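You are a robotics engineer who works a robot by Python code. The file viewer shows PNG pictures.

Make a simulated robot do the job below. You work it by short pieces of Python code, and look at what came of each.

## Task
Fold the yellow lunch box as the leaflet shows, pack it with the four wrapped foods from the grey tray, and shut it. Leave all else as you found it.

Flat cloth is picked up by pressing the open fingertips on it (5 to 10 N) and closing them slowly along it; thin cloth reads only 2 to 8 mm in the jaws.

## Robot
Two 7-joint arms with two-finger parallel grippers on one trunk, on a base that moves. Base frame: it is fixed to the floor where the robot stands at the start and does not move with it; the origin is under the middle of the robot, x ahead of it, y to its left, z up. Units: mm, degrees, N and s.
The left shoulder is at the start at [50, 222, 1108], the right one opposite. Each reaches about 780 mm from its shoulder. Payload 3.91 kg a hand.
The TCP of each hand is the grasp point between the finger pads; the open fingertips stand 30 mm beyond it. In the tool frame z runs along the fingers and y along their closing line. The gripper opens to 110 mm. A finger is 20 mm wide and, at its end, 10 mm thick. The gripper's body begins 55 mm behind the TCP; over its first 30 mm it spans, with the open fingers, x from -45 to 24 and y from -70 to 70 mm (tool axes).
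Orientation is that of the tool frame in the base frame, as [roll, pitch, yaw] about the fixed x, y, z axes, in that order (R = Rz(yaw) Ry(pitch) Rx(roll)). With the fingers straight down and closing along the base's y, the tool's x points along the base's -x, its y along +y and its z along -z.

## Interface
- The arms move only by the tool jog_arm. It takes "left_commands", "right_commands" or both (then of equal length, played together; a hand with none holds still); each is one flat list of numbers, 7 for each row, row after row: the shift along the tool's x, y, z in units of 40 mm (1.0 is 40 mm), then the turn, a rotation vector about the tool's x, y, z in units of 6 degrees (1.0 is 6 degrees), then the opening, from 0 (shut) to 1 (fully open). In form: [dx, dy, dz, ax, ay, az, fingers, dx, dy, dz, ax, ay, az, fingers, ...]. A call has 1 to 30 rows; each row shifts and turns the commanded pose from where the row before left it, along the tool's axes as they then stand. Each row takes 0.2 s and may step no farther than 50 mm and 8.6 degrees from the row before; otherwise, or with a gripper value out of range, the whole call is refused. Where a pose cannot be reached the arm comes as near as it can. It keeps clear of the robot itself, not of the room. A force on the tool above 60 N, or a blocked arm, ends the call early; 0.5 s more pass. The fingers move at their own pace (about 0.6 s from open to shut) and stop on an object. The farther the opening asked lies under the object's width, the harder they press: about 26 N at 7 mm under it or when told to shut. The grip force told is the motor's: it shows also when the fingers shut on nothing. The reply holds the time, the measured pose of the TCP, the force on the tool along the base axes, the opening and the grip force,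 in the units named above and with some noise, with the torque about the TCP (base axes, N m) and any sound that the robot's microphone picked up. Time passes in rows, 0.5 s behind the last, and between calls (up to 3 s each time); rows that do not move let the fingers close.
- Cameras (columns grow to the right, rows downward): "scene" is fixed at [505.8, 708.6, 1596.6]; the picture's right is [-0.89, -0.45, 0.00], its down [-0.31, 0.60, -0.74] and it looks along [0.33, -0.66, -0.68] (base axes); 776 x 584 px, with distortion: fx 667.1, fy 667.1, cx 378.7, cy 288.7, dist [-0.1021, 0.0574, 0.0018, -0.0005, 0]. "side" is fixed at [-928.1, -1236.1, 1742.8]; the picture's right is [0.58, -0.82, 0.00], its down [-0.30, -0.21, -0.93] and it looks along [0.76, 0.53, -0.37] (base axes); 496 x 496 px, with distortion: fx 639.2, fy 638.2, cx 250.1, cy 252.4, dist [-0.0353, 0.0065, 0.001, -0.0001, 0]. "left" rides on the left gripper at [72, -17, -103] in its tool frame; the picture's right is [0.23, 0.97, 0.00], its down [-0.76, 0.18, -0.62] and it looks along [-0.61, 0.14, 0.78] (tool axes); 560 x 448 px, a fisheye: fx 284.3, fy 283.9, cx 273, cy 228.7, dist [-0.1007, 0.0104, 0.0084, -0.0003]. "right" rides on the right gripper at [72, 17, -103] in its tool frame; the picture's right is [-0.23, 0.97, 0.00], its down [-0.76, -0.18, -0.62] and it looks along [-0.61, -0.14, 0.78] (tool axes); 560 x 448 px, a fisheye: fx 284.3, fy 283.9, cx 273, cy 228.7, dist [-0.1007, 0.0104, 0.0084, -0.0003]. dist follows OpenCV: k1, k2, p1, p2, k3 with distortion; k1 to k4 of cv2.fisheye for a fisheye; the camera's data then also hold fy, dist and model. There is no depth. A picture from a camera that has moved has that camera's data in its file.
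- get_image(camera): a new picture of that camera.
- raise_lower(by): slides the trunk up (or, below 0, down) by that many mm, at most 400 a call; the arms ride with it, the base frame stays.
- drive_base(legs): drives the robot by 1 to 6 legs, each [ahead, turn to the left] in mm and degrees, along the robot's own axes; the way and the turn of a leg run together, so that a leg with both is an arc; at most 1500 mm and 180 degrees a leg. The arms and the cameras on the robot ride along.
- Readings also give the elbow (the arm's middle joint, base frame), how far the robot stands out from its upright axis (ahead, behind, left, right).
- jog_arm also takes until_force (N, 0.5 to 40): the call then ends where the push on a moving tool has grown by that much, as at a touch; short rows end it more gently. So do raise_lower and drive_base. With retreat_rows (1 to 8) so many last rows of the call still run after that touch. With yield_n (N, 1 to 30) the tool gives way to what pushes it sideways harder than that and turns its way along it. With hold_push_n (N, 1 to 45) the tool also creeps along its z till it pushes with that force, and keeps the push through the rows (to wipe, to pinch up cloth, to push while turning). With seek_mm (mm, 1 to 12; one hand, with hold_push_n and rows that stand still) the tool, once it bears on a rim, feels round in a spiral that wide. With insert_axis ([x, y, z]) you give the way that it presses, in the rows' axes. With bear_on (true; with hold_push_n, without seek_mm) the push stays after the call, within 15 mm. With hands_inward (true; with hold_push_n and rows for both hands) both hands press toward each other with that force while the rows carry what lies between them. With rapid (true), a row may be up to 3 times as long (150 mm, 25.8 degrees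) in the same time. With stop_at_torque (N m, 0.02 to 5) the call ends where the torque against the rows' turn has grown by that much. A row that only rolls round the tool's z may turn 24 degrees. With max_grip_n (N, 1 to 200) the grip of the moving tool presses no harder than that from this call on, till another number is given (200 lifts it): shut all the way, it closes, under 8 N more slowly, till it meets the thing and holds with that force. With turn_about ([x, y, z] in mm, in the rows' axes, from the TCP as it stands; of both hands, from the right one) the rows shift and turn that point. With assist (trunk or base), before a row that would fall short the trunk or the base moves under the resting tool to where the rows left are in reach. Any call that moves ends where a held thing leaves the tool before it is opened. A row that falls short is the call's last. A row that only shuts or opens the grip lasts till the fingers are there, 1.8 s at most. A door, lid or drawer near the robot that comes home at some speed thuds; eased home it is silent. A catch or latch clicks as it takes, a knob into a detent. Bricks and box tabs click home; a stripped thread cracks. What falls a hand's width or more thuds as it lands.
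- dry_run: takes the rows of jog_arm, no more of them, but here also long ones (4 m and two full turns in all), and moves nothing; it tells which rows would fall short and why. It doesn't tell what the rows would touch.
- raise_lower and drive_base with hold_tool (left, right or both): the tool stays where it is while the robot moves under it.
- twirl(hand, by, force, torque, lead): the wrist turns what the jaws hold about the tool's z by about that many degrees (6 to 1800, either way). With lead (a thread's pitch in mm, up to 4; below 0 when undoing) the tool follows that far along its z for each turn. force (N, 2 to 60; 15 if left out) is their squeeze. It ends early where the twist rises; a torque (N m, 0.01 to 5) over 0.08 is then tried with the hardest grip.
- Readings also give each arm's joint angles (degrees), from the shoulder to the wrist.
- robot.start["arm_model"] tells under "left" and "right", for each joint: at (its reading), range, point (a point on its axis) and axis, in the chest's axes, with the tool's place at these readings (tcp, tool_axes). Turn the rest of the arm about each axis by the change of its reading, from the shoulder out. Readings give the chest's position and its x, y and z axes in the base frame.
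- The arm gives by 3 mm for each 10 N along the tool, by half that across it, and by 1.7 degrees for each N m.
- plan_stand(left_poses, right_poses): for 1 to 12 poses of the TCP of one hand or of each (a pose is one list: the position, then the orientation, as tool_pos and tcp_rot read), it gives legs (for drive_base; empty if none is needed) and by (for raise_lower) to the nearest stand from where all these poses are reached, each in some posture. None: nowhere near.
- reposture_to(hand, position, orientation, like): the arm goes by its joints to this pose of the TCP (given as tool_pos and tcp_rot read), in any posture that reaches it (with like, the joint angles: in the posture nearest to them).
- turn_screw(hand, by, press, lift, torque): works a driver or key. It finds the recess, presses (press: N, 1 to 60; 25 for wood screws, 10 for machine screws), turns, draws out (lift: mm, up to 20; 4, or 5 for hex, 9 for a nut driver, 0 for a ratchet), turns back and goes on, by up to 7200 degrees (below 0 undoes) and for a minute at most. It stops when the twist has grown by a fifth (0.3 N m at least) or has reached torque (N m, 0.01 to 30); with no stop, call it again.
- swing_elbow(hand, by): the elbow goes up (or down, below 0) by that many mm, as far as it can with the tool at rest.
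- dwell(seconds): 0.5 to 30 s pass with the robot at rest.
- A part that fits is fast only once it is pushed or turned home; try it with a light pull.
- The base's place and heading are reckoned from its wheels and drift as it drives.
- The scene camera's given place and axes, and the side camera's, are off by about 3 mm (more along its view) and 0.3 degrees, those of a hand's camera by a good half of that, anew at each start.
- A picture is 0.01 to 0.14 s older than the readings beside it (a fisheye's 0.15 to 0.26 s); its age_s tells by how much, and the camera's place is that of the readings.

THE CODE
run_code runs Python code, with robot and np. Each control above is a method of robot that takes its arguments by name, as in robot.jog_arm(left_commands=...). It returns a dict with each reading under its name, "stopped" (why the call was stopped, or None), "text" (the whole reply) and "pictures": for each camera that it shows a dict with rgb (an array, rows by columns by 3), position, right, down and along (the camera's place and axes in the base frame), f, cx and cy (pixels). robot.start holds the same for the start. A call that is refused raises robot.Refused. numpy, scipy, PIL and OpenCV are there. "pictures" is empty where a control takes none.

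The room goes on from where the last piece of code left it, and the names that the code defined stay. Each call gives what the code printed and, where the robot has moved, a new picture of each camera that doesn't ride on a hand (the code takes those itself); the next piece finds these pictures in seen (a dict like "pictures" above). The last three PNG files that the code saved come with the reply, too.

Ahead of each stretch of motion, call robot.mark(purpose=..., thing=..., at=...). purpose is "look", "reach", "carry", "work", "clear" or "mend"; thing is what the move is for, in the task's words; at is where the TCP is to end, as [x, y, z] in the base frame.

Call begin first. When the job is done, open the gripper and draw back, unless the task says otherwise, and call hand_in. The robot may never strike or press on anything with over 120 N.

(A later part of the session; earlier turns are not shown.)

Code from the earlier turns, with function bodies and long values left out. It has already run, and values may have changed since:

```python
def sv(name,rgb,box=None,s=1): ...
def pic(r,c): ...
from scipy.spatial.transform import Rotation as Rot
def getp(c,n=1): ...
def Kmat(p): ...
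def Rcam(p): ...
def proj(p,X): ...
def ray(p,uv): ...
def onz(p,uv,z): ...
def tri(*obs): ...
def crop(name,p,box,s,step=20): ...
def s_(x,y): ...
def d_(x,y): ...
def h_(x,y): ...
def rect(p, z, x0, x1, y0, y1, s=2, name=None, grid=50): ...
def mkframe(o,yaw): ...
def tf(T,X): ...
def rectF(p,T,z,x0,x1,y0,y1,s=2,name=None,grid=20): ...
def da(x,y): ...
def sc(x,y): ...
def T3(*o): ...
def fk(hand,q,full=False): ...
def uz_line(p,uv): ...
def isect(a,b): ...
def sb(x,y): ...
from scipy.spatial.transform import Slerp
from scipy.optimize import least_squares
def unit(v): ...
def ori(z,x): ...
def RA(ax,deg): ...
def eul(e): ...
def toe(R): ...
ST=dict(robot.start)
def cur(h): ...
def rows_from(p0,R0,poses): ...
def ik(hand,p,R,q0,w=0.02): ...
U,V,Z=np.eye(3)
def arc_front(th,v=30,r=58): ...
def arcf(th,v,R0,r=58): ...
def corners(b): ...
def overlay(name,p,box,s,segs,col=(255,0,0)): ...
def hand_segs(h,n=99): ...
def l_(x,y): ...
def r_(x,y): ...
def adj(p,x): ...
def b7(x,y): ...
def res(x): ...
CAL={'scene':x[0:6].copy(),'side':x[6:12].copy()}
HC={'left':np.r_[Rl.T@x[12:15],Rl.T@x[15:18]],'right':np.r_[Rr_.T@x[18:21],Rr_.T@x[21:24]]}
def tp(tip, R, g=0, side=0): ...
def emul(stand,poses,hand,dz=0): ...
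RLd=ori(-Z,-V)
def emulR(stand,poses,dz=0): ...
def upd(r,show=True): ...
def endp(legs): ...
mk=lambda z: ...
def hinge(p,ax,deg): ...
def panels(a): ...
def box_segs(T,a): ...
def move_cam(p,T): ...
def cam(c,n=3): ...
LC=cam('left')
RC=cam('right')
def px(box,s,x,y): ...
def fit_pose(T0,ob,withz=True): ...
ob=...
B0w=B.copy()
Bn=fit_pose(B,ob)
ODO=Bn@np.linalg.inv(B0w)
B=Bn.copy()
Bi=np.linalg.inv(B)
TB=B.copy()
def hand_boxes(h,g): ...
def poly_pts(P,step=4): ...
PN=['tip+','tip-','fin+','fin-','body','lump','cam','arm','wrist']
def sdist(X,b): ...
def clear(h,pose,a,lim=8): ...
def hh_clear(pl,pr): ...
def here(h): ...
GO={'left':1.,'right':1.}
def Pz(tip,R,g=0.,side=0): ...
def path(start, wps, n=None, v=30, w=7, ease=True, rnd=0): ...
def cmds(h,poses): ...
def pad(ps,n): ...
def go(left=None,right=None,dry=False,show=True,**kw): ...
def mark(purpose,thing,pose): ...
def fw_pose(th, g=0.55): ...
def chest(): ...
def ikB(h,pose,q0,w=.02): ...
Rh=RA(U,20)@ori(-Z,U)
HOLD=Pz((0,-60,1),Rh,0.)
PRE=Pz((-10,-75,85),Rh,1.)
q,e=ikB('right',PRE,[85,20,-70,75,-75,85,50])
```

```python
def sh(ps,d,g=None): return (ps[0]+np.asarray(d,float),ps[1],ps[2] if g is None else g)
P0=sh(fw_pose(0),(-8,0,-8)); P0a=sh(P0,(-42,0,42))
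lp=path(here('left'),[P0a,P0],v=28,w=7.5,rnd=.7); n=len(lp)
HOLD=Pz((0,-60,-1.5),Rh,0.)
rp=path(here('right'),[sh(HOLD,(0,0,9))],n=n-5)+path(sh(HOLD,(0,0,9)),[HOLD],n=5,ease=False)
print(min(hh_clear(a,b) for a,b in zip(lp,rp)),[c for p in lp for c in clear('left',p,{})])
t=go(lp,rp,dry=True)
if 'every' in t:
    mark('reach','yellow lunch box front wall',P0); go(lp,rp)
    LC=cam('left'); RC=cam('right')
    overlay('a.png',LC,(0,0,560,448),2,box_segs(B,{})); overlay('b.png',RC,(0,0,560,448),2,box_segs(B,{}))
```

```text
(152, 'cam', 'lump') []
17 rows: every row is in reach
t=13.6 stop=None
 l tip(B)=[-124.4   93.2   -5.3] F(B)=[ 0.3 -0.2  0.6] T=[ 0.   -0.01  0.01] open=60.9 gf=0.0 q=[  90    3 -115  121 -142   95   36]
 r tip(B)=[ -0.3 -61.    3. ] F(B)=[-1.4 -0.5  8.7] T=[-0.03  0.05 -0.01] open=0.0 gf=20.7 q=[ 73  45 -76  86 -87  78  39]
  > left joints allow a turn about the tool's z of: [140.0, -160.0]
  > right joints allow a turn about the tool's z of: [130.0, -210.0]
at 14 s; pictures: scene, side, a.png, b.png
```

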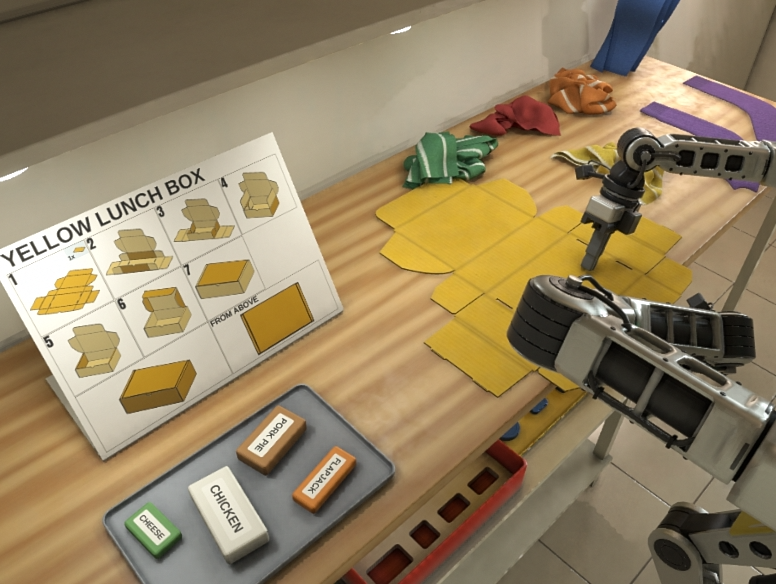

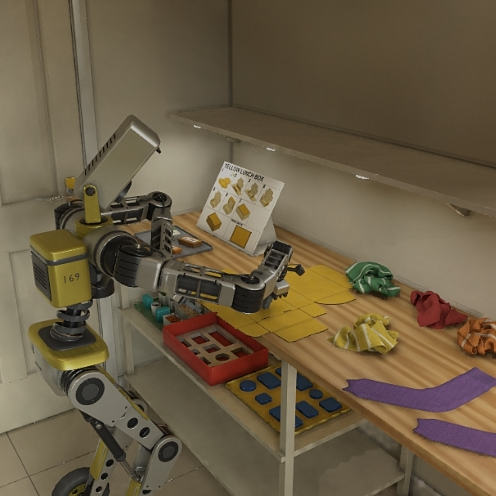

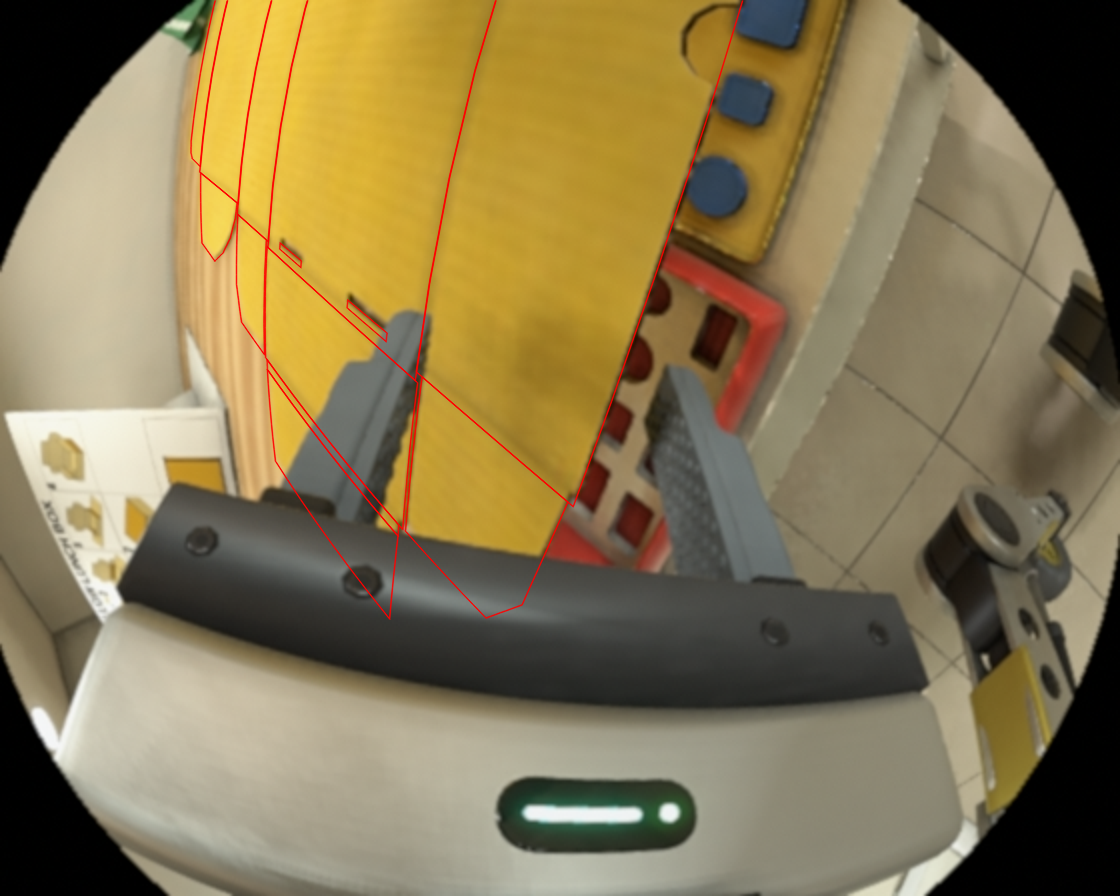

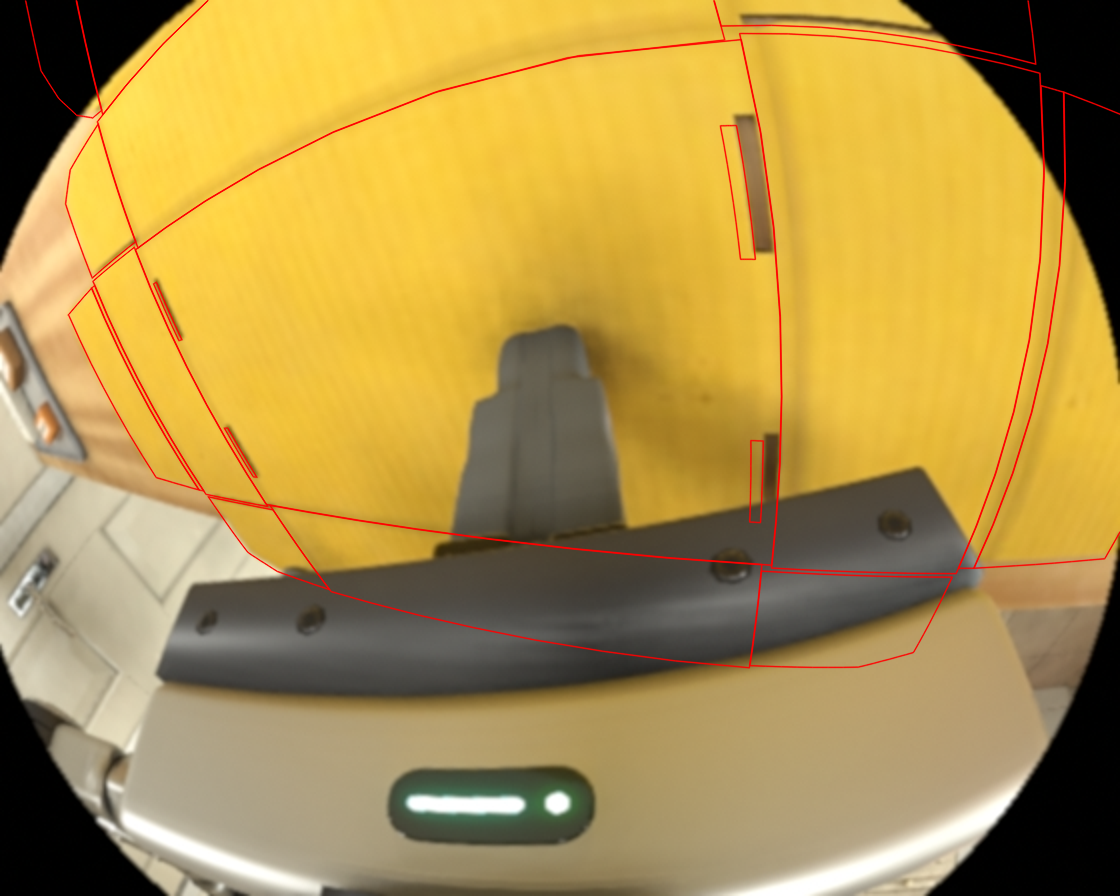

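```python
F0={h:np.array(ST[h+'_force']) for h in('left','right')}
ths=[0,4,11,19,28,37,46,55,64,73,82,91,99,106,110,112,112,112]
lp=[sh(fw_pose(0),(-4,0,-4))]+[fw_pose(t) for t in ths]
hr=here('right'); rp=[sh(hr,(0,0,-3)),sh(hr,(0,0,-6))]
t=go(lp,rp,dry=True)
if 'every' in t:
    mark('work','yellow lunch box front wall',lp[-1]); go(lp,rp)
    LC=cam('left'); RC=cam('right')
    overlay('a.png',LC,(0,0,560,448),2,box_segs(B,{'f':112})); overlay('b.png',RC,(0,0,560,448),2,box_segs(B,{'f':112}))
```

```text
19 rows: every row is in reach
t=17.5 stop=None
 l tip(B)=[-31.7  89.9  49.3] F(B)=[-4.1 -0.7  3.7] T=[-0.07  0.19 -0.01] open=61.5 gf=2.2 q=[ 91   5 -91  70 -86  91 -26]
 r tip(B)=[  2.8 -60.1   1.6] F(B)=[ 0.8  0.2 16.8] T=[ 0.05  0.02 -0.03] open=0.0 gf=20.8 q=[ 73  45 -76  86 -87  78  38]
  > left joints allow a turn about the tool's z of: [140.0, -200.0]
  > right joints allow a turn about the tool's z of: [130.0, -210.0]
at 18 s; pictures: scene, side, a.png, b.png
```

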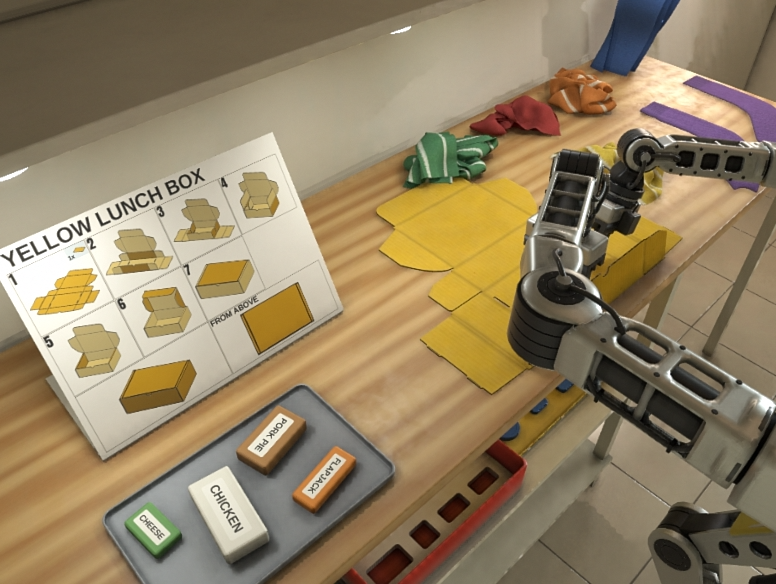

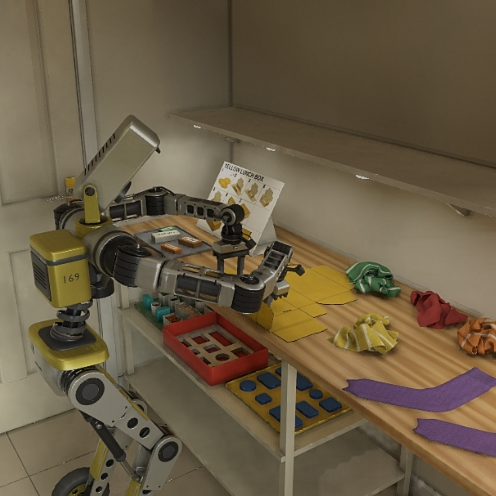

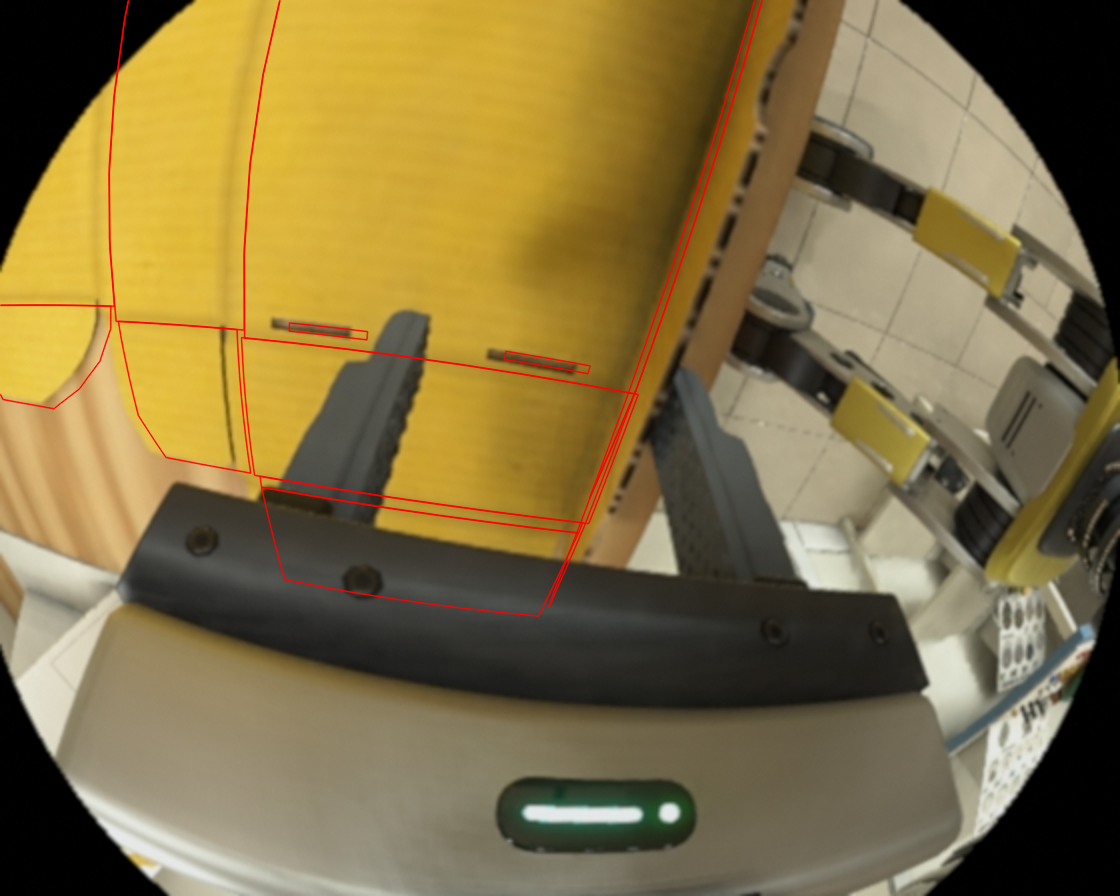

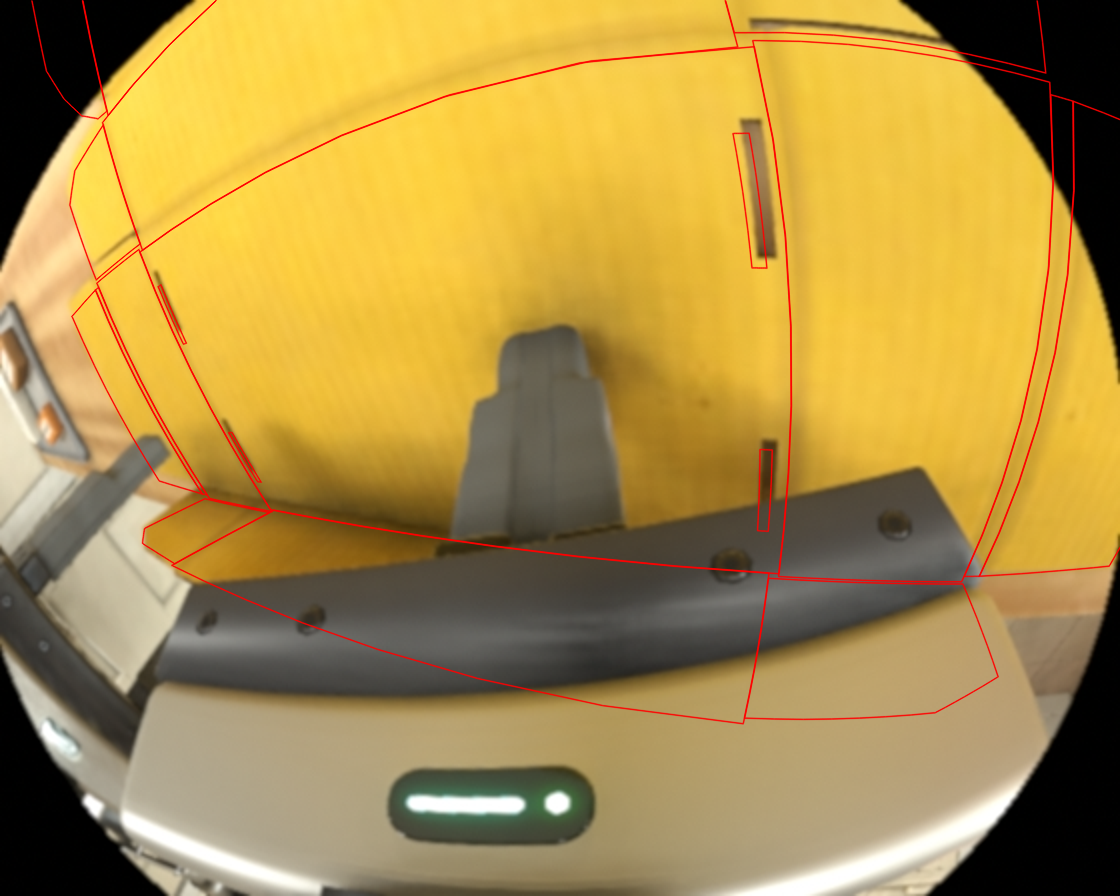

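```python
def fit(T0,a0,free,pts=(),edges=(),pose=True,zs=.3):
    # pts: (cam,panel,index or local fn,uv) ; edges: (cam,panel,i,j,[uv..])
    def unp(x):
        a=dict(a0); a.update({k:x[4+i] for i,k in enumerate(free)})
        return (T0@mkframe([x[0],x[1],x[3]],x[2]) if pose else T0),a
    def f(x):
        T,a=unp(x); Pn=panels(a); o=[x[0]*.01,x[1]*.01,x[2]*.01,x[3]*zs]
        for p,k,i,uv in pts:
            X=np.array(i,float) if k is None else (Pn[k].mean(0) if i is None else Pn[k][i]); o+=list(proj(p,tf(T,X))[0]-uv)
        for p,k,i,j,uvs in edges:
            A,Bq=tf(T,Pn[k][i])-p['position'],tf(T,Pn[k][j])-p['position']; n=unit(np.cross(A,Bq))
            o+=[p['f']*(ray(p,uv)@n) for uv in uvs]
        return np.array(o)
    s=least_squares(f,np.r_[np.zeros(4),[a0[k] for k in free]],loss='soft_l1'); T,a=unp(s.x)
    print('dpose',s.x[:4],{k:round(float(a[k]),1) for k in free},'rms %.2f'%np.sqrt(np.mean(s.fun**2))); return T,a
H=lambda x,y:np.array(h_(x,y))
T,a=fit(B,{'f':105},['f'],[(LC,'slot1L',None,H(311,328)),(LC,'slot-1L',None,H(531,362)),(RC,'slot1R',None,H(760,188)),(RC,'slot1L',None,H(168,302)),(RC,'slot-1L',None,H(239,444))],[(LC,'f',2,3,[H(750,180),H(705,285),H(655,405),H(620,500)])])
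overlay('a.png',LC,(240,0,480,320),4,box_segs(T,a))
r=upd(robot.dwell(seconds=.5))
```

```text
dpose [ 4.8  -1.16 -0.88  0.28] {'f': 101.3} rms 1.07
t=18.0 stop=None
 l tip(B)=[-31.7  89.9  49.3] F(B)=[-3.7 -0.4  2.1] T=[-0.01  0.21  0.01] open=61.5 gf=1.6 q=[ 91   5 -91  70 -86  91 -26]
 r tip(B)=[  2.8 -60.1   1.6] F(B)=[ 0.5  1.7 16. ] T=[0.03 0.01 0.  ] open=0.0 gf=20.2 q=[ 73  45 -76  86 -87  78  38]
at 18 s; pictures: scene, side, a.png
```

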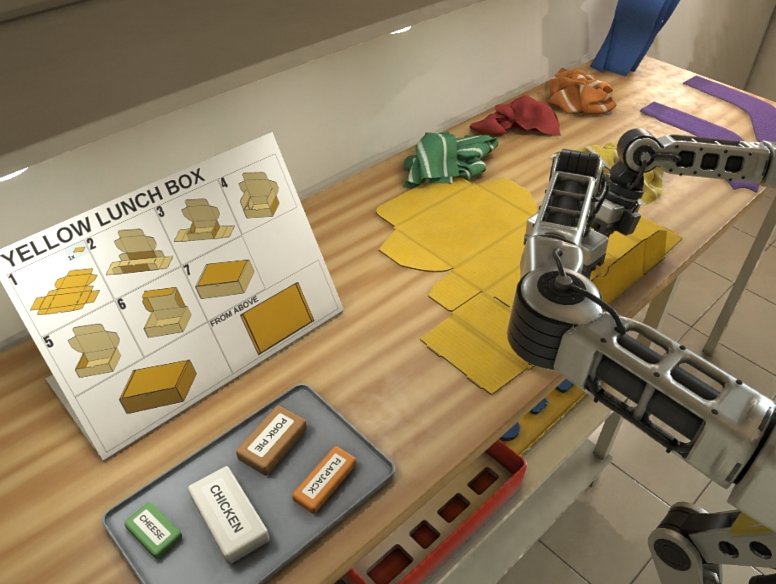

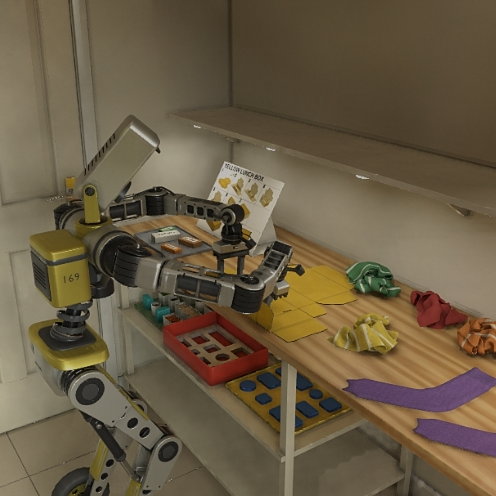

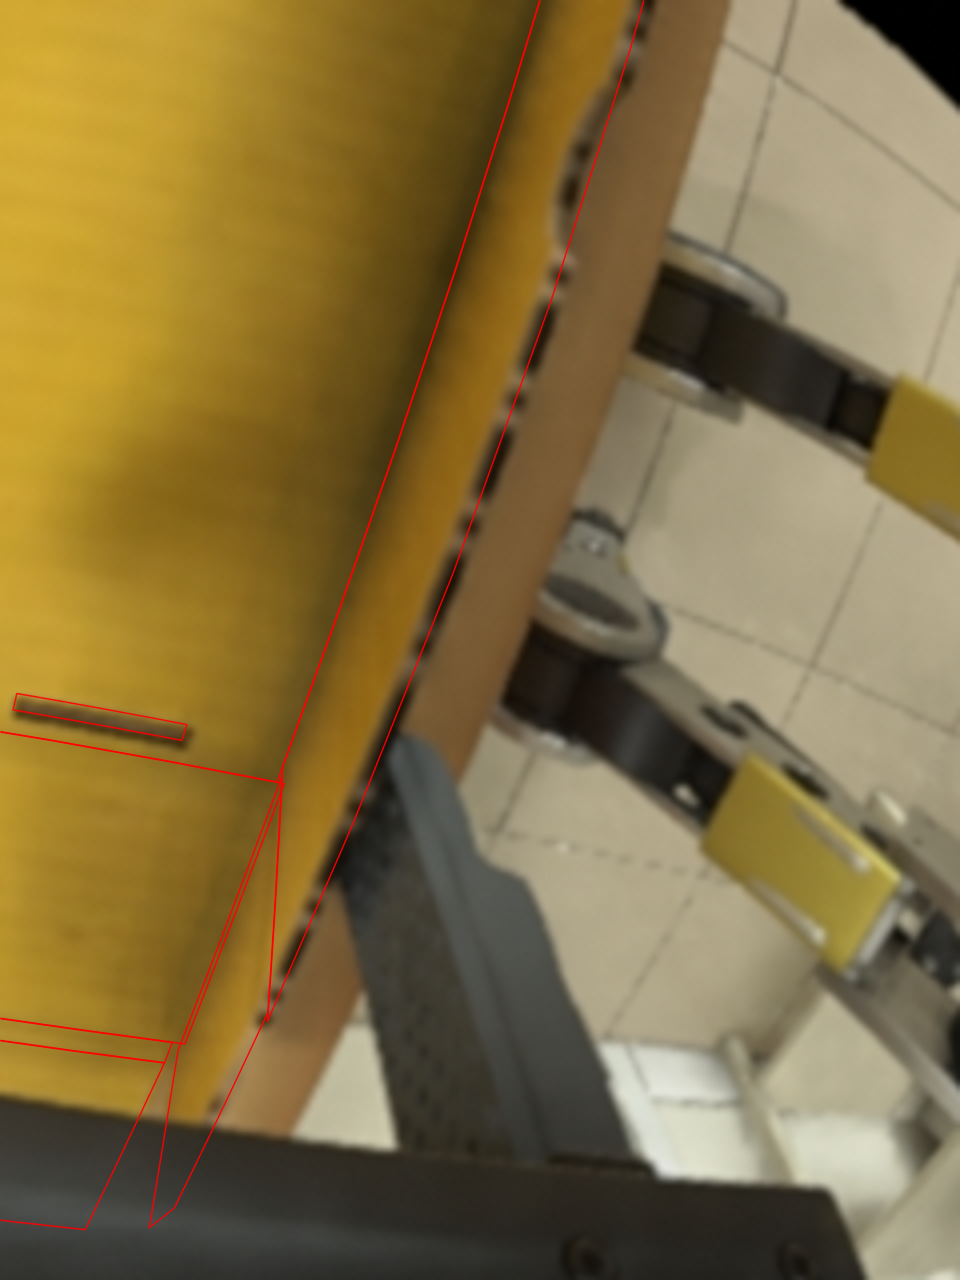

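```python
def setB(T):
    global B,Bi,CMD
    B=T.copy(); B[2,3]=TB[2,3]; Bi=np.linalg.inv(B); print('box in table frame',tf(np.linalg.inv(TB),B[:3,3]),'yaw %.1f'%(toe(TB[:3,:3].T@B[:3,:3])[2]))
setB(T)
lp=[fw_pose(t) for t in (110,116,120,121,121)]
END=Pz((-78.5,90,47),RLd,.55)
lp+=path(lp[-1],[END],n=6)
mark('work','yellow lunch box front wall',END); go(lp)
LC=cam('left'); RC=cam('right')
overlay('a.png',LC,(0,0,560,448),2,box_segs(B,{'f':90})); overlay('b.png',RC,(0,0,560,448),2,box_segs(B,{'f':90}))
```

```text
box in table frame [ 4.8  -1.16  0.  ] yaw -0.9
t=21.1 stop=None
 l tip(B)=[-74.7  89.3  45.1] F(B)=[-1.5 -0.2  1.1] T=[0.01 0.07 0.02] open=61.2 gf=0.8 q=[ 91   8 -92  84 -89  89 -16]
 r tip(B)=[ -1.2 -59.    1.6] F(B)=[-0.7  0.5 16.4] T=[0.03 0.03 0.02] open=0.0 gf=20.5 q=[ 73  45 -76  86 -87  78  38]
  > left joints allow a turn about the tool's z of: [150.0, -190.0]
at 21 s; pictures: scene, side, a.png, b.png
```

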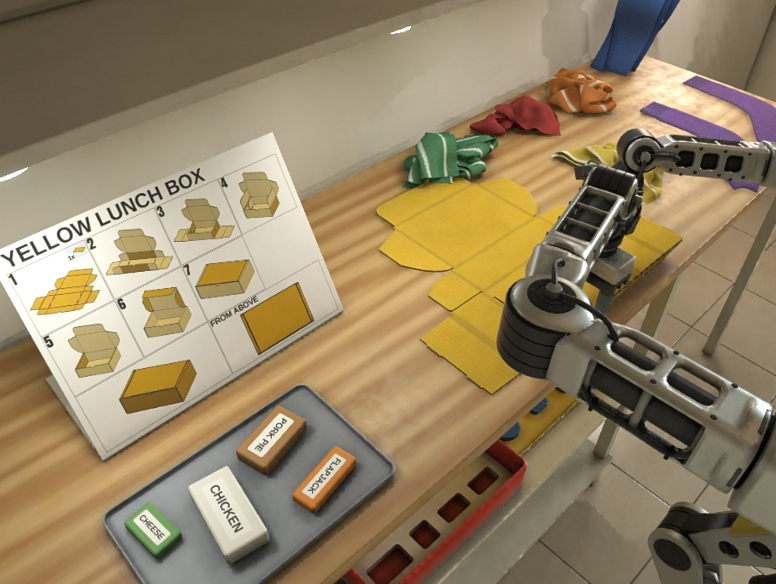

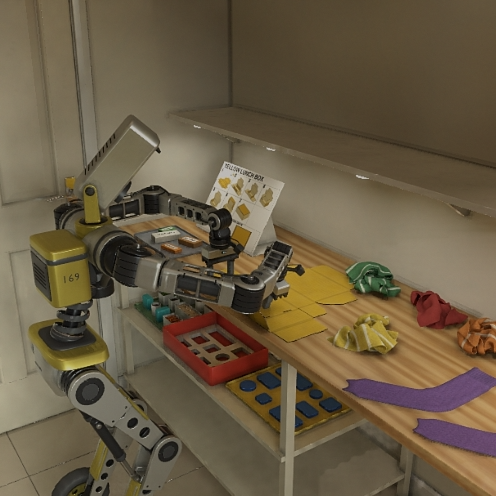

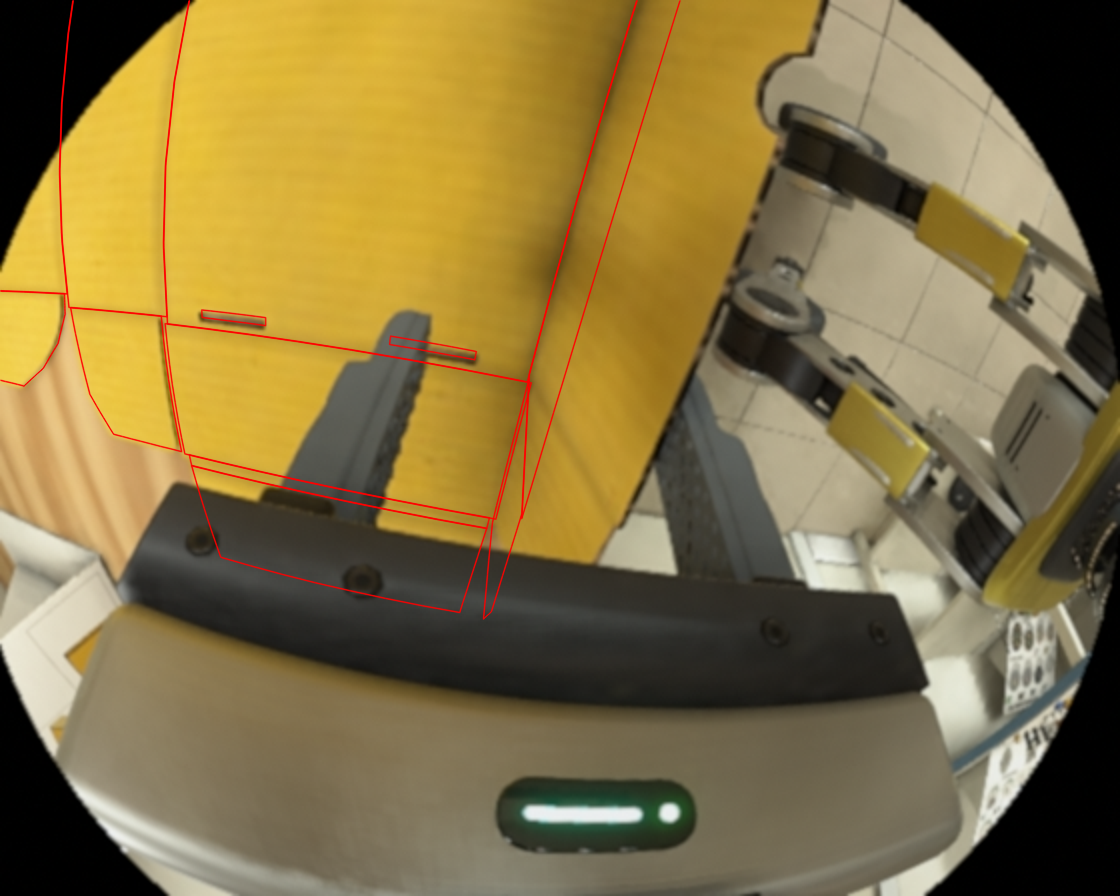

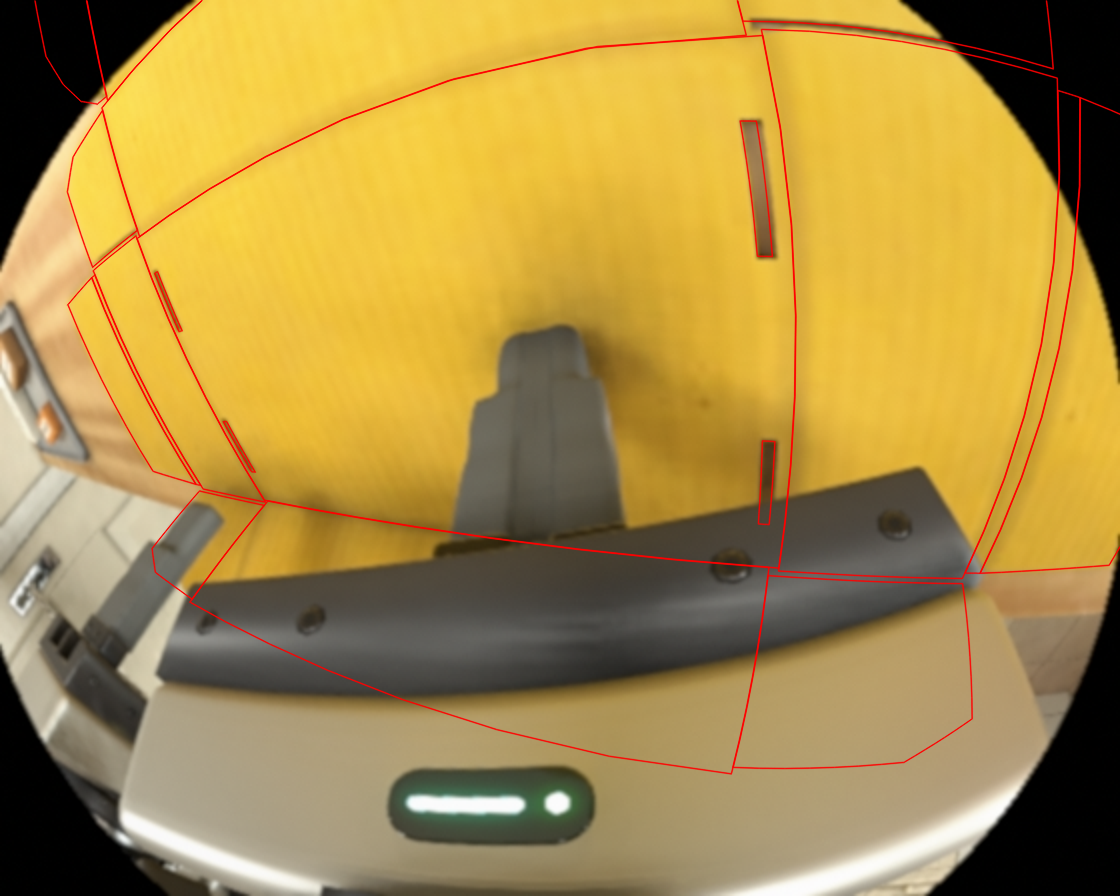

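```python
T,a=fit(B,{'f':70},['f'],[],[(LC,'f',2,3,[H(820,15),H(768,180),H(715,320),H(660,445),H(630,505)])],pose=False)
r=upd(robot.dwell(seconds=2)); print(r['text'])
```

```text
dpose [0. 0. 0. 0.] {'f': 66.3} rms 0.55
t=23.1 stop=None
 l tip(B)=[-74.6  89.2  44.9] F(B)=[-1.1 -0.4  0.3] T=[ 0.01  0.05 -0.04] open=60.9 gf=0.9 q=[ 91   8 -92  84 -89  88 -16]
 r tip(B)=[ -1.2 -59.    1.6] F(B)=[-1.1  0.4 16.3] T=[0.03 0.02 0.02] open=0.0 gf=19.9 q=[ 73  45 -76  86 -87  78  38]
time: 23.1
left_tool_pos: [561.0, -70.4, 917.4]
left_tcp_rot: [-179.8, 0.6, -110.9]
left_force: [-1.2, 0.0, 0.3]
left_mean force: [-1.09, 0.74, 0.62]
left_torque: [0.03, 0.04, -0.04]
left_opening: 60.9
left_gripper_force: 0.9
left_joint angles: [91.1, 8.3, -92.2, 84.3, -89.0, 88.5, -15.5]
left_elbow: [567.5, 217.8, 1117.4]
right_tool_pos: [572.0, -244.5, 872.2]
right_tcp_rot: [-159.7, -0.7, -20.4]
right_force: [-0.9, 0.8, 16.3]
right_mean force: [0.12, -0.24, 16.82]
right_torque: [0.04, 0.01, 0.02]
right_opening: 0.0
right_gripper_force: 19.9
right_joint angles: [72.7, 45.0, -75.5, 85.6, -86.9, 77.9, 38.3]
right_elbow: [271.0, -381.5, 1049.5]
trunk travel left (down, up): [-350.0, 132.0]
robot x, y, heading: [161.4, 98.3, -19.6]
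stands out: [602.0, 293.0, 301.0, 487.0]
chest position: [158.1, 103.0, 1109.9]
chest axes: [[0.9428, -0.3334, 0.0015], [0.3334, 0.9428, -0.0005], [-0.0013, 0.001, 1.0]]
at 23 s; pictures: scene, side
```

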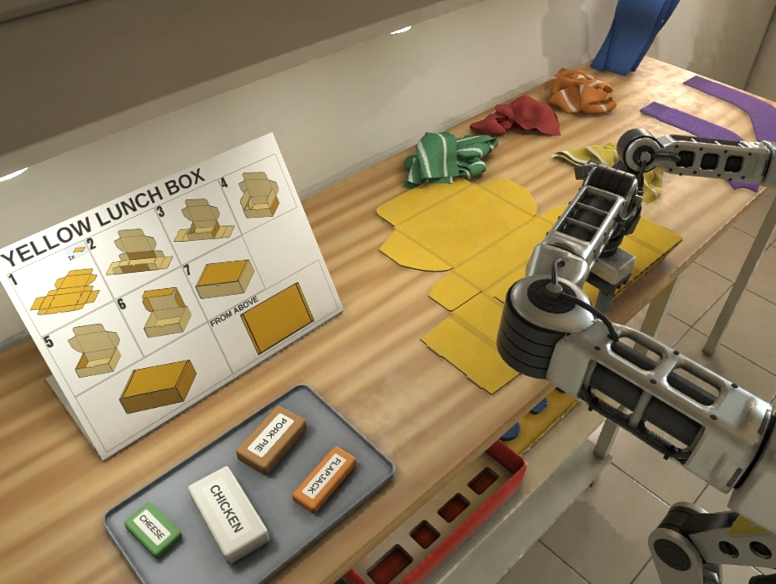

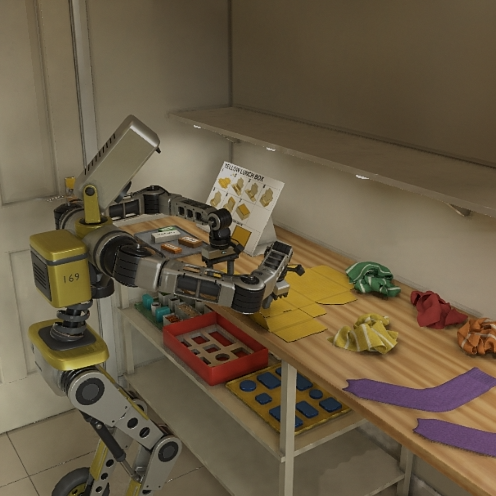

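```python
CMD={}
def go(left=None,right=None,dry=False,show=True,**kw):
    n=max(len(left or []),len(right or [])); a={}
    for h,ps in(('left',left),('right',right)):
        if ps: a[h+'_commands']=rows_from(*CMD[h],[(tf(B,p),B[:3,:3]@R,g) for p,R,g in pad(ps,n)])
    if dry: t=robot.dry_run(**a)['text']; print(n,'rows:',t); return t
    r=upd(robot.jog_arm(**a,**kw),show)
    for h,ps in(('left',left),('right',right)):
        if ps:
            GO[h]=ps[-1][2]; CMD[h]=(tf(B,ps[-1][0]),B[:3,:3]@ps[-1][1])
            if r['stopped']: CMD[h]=cur(h)
            print('  ',h,'meas-cmd',np.round(Bi[:3,:3]@(cur(h)[0]-CMD[h][0]),1),np.round(Bi[:3,:3]@np.degrees(Rot.from_matrix(cur(h)[1]@CMD[h][1].T).as_rotvec()),1))
        if h+'_mean force' in r and show: print('  ',h,'meanF',np.round(Bi[:3,:3]@r[h+'_mean force'],2))
    return r
def here(h): return (tf(Bi,CMD[h][0]),Bi[:3,:3]@CMD[h][1],GO[h])
CMD['left']=(cur('left')[0]+B[:3,:3]@[.7,0,-.3],cur('left')[1])
CMD['right']=(cur('right')[0]+[0,0,-8],B[:3,:3]@RA(Z,.9)@Rh)
def fw2(th,r=55,g=.55):
    t=np.radians(th); w=np.array([-np.cos(t),0,np.sin(t)]); nrm=np.array([np.sin(t),0,np.cos(t)])
    return Pz(np.array([-78.5,90,-1.])-nrm*.5+w*r,RLd,g,1)
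lp=[fw2(t) for t in (72,84,98,112,124,134,140,142,142,142,142,142,142,142,142,142)]
hr=here('right'); rp=[hr]*7+[sh(hr,d) for d in [(0,0,8),(6,0,14),(20,0,14),(28,0,9),(28,0,3),(28,0,-1),(28,0,-1),(28,0,-1),(28,0,-1)]]
print([hh_clear(a,b) for a,b in zip(lp[6:],rp[6:])][::3],clear('right',hr,{'f':142}))
t=go(lp,rp,dry=True)
if 'every' in t:
    mark('work','yellow lunch box front wall',lp[-1]); go(lp,rp)
    LC=cam('left'); overlay('a.png',LC,(0,0,560,448),2,box_segs(B,{'f':142}))
```

```text
[(45, 'cam', 'body'), (40, 'cam', 'body'), (45, 'cam', 'body'), (45, 'cam', 'body')] ['tip+/base -4', 'tip-/base -4']
16 rows: every row is in reach
t=26.4 stop=None
 l tip(B)=[-6.8 90.2 36.4] F(B)=[-2.  -0.3  7.5] T=[0.03 0.24 0.  ] open=60.9 gf=0.5 q=[ 90   2 -92  63 -89  88 -31]
 r tip(B)=[ 22.5 -57.8   1.1] F(B)=[-7.3 -2.4 19.3] T=[-0.03  0.2   0.01] open=0.0 gf=20.7 q=[ 74  40 -75  76 -86  80  34]
  > left joints allow a turn about the tool's z of: [140.0, -200.0]
  > right joints allow a turn about the tool's z of: [140.0, -200.0]
   left meas-cmd [-1.5  0.3  3.2] [-0.2  0.1 -0. ]
   left meanF [-1.35 -0.49  6.61]
   right meas-cmd [-4.   1.4  8.6] [-0.1 -0.1  0.1]
   right meanF [-6.92 -2.55 18.21]
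at 26 s; pictures: scene, side, a.png
```

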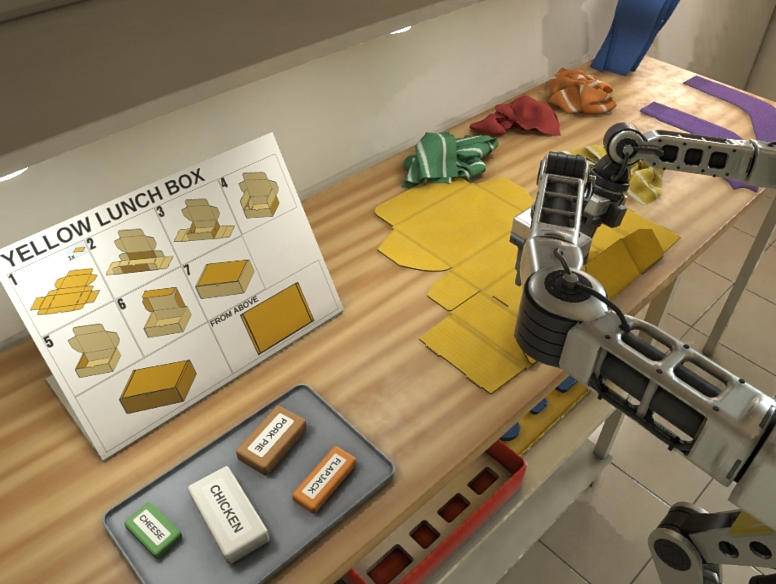

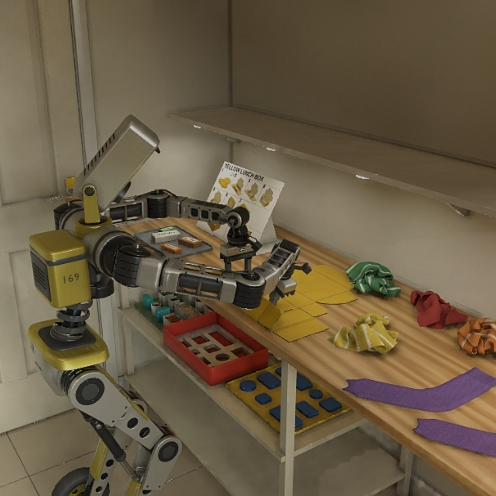

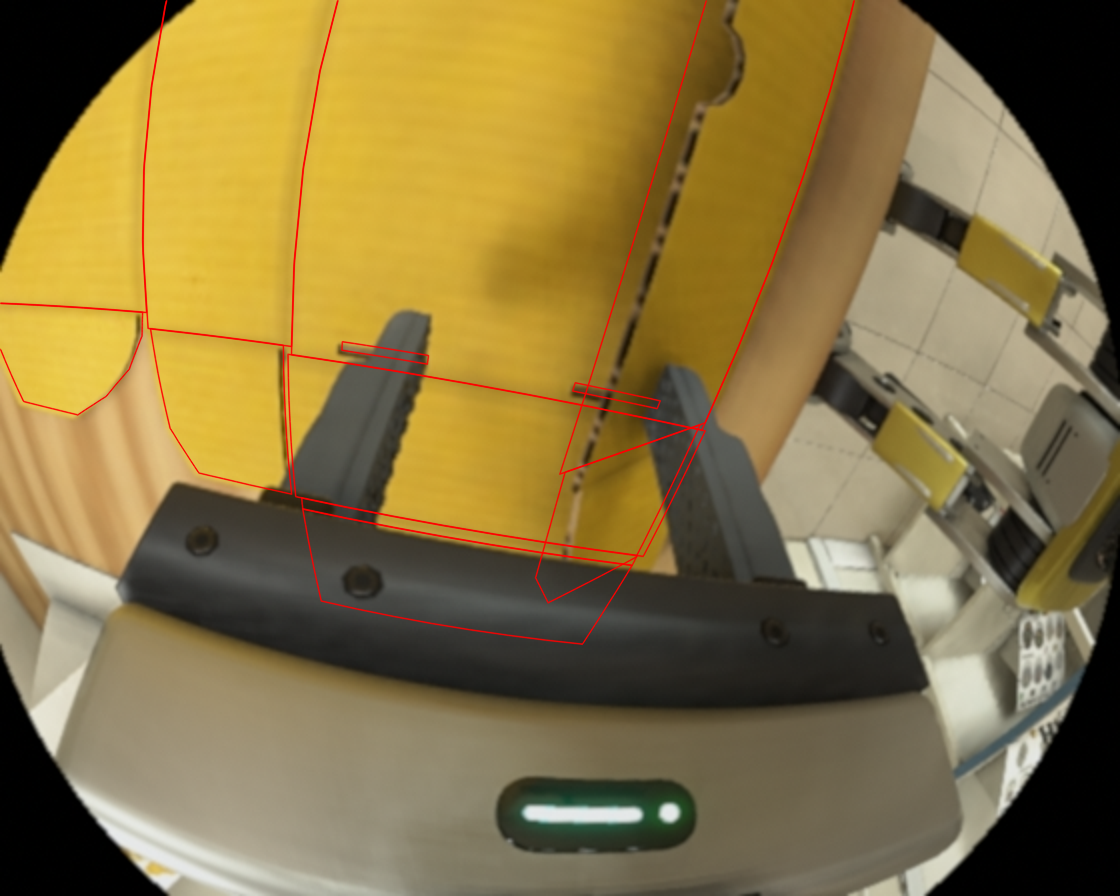

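```python
lp=[fw2(t,r=57) for t in (148,154,160,166,172,177,181,184,184,184)]
hr=here('right'); rp=[sh(hr,(-3,1,0))]
mark('work','yellow lunch box front wall',lp[-1]); go(lp,rp,until_force=14)
LC=cam('left'); overlay('a.png',LC,(0,0,560,448),2,box_segs(B,{'f':170}))
r=robot.dwell(seconds=2); print(Bi[:3,:3]@r['left_mean force'])
r=robot.dwell(seconds=2); print(Bi[:3,:3]@r['left_mean force'])
```

```text
t=27.8 stop=stopped in row 4 (left hand): the force on the tool changed by as much as was asked; the commanded pose now lies on the row's line, as far along as the tool got
 l tip(B)=[-0.8 90.8 33.2] F(B)=[-3.9  0.6  6.3] T=[ 0.03  0.28 -0.02] open=61.7 gf=1.5 q=[ 89   1 -92  60 -89  88 -34]
 r tip(B)=[ 25.8 -58.3   3.2] F(B)=[-0.7 -0.5  3.6] T=[-0.05  0.05 -0.02] open=0.0 gf=20.5 q=[ 74  41 -75  77 -87  79  34]
  > left joints allow a turn about the tool's z of: [140.0, -200.0]
  > right joints allow a turn about the tool's z of: [140.0, -200.0]
  > stopped in row 4 (left hand): the force on the tool changed by as much as was asked; the commanded pose now lies on the row's line, as far along as the tool got
   left meas-cmd [0. 0. 0.] [0. 0. 0.]
   right meas-cmd [0. 0. 0.] [0. 0. 0.]
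[-3.57  1.18  6.32]
[-3.55  0.94  6.8 ]
at 32 s; pictures: scene, side, a.png
```

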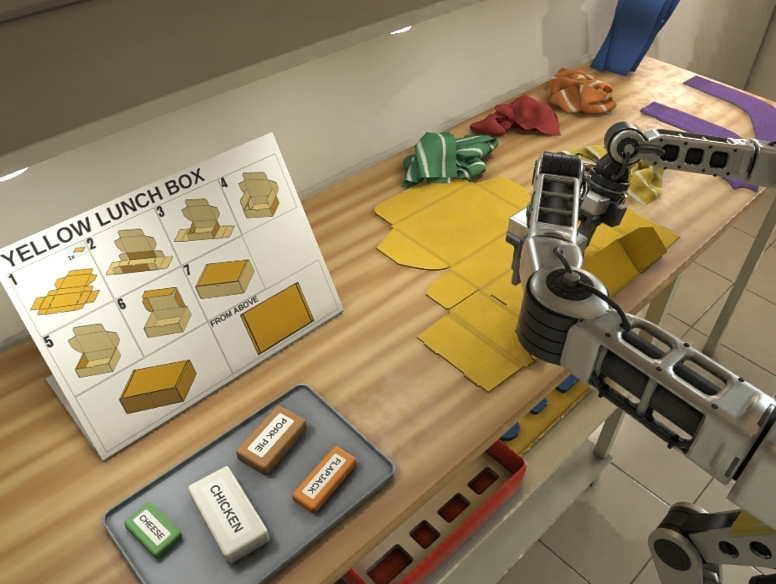

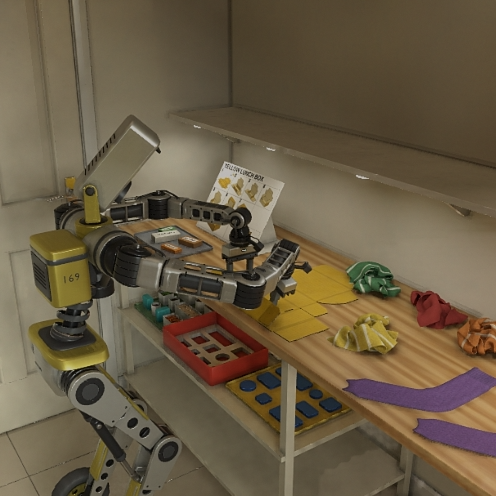

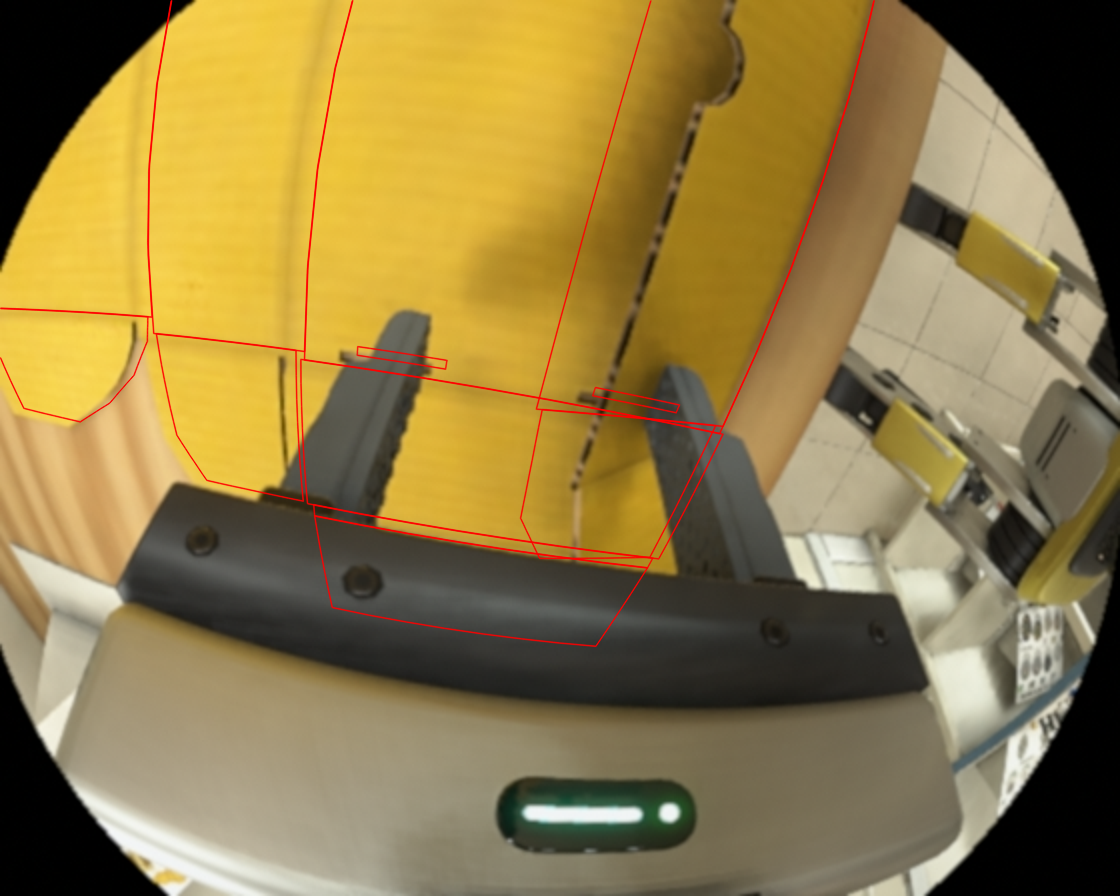

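```python
RC=cam('right')
T,a=fit(B,{'f':135},['f'],[(LC,None,(58,117,0),H(342,356)),(LC,None,(-26,117,0),H(578,398)),(LC,None,(81,121,0),H(283,356))],[(LC,'f',2,3,[H(730,12),H(680,175),H(640,300),H(600,415)])])
setB(T)
lp=[fw2(t) for t in (138,134,126,115,102,88)]
END=Pz((-85,90,30),RLd,1.)
lp+=path(lp[-1],[Pz((-72,90,48),RLd,.7),END],n=6)
hr=here('right'); rp=[sh(hr,(0,0,-4)),sh(hr,(0,0,-7))]
mark('work','yellow lunch box front wall',END); go(lp,rp)
LC=cam('left'); overlay('a.png',LC,(0,0,560,448),2,box_segs(B,{'f':60}))
r=robot.dwell(seconds=1); print(Bi[:3,:3]@r['left_mean force'],r['left_gripper_force'])
```

```text
dpose [ 4.4   2.02 -0.38  1.92] {'f': 140.1} rms 0.29
box in table frame [9.23 0.79 0.  ] yaw -1.3
t=34.6 stop=None
 l tip(B)=[-83.1  90.2  24.1] F(B)=[-0.3 -0.6  1. ] T=[-0.03  0.03 -0.01] open=110.1 gf=0.0 q=[ 89  10 -94  87 -92  86 -15]
 r tip(B)=[ 22.1 -60.9   1.1] F(B)=[-3.4 -3.  13.9] T=[-0.07  0.11 -0.03] open=0.0 gf=20.7 q=[ 74  41 -75  77 -87  79  34]
  > left joints allow a turn about the tool's z of: [150.0, -190.0]
  > right joints allow a turn about the tool's z of: [140.0, -200.0]
   left meas-cmd [ 1.3  0.2 -5.9] [ 0.  -1.2  0.3]
   right meas-cmd [ 0.3 -0.7  4.9] [ 0.1 -0.1  0. ]
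[-0.01  0.11 -0.16] 0.0
at 36 s; pictures: scene, side, a.png
```

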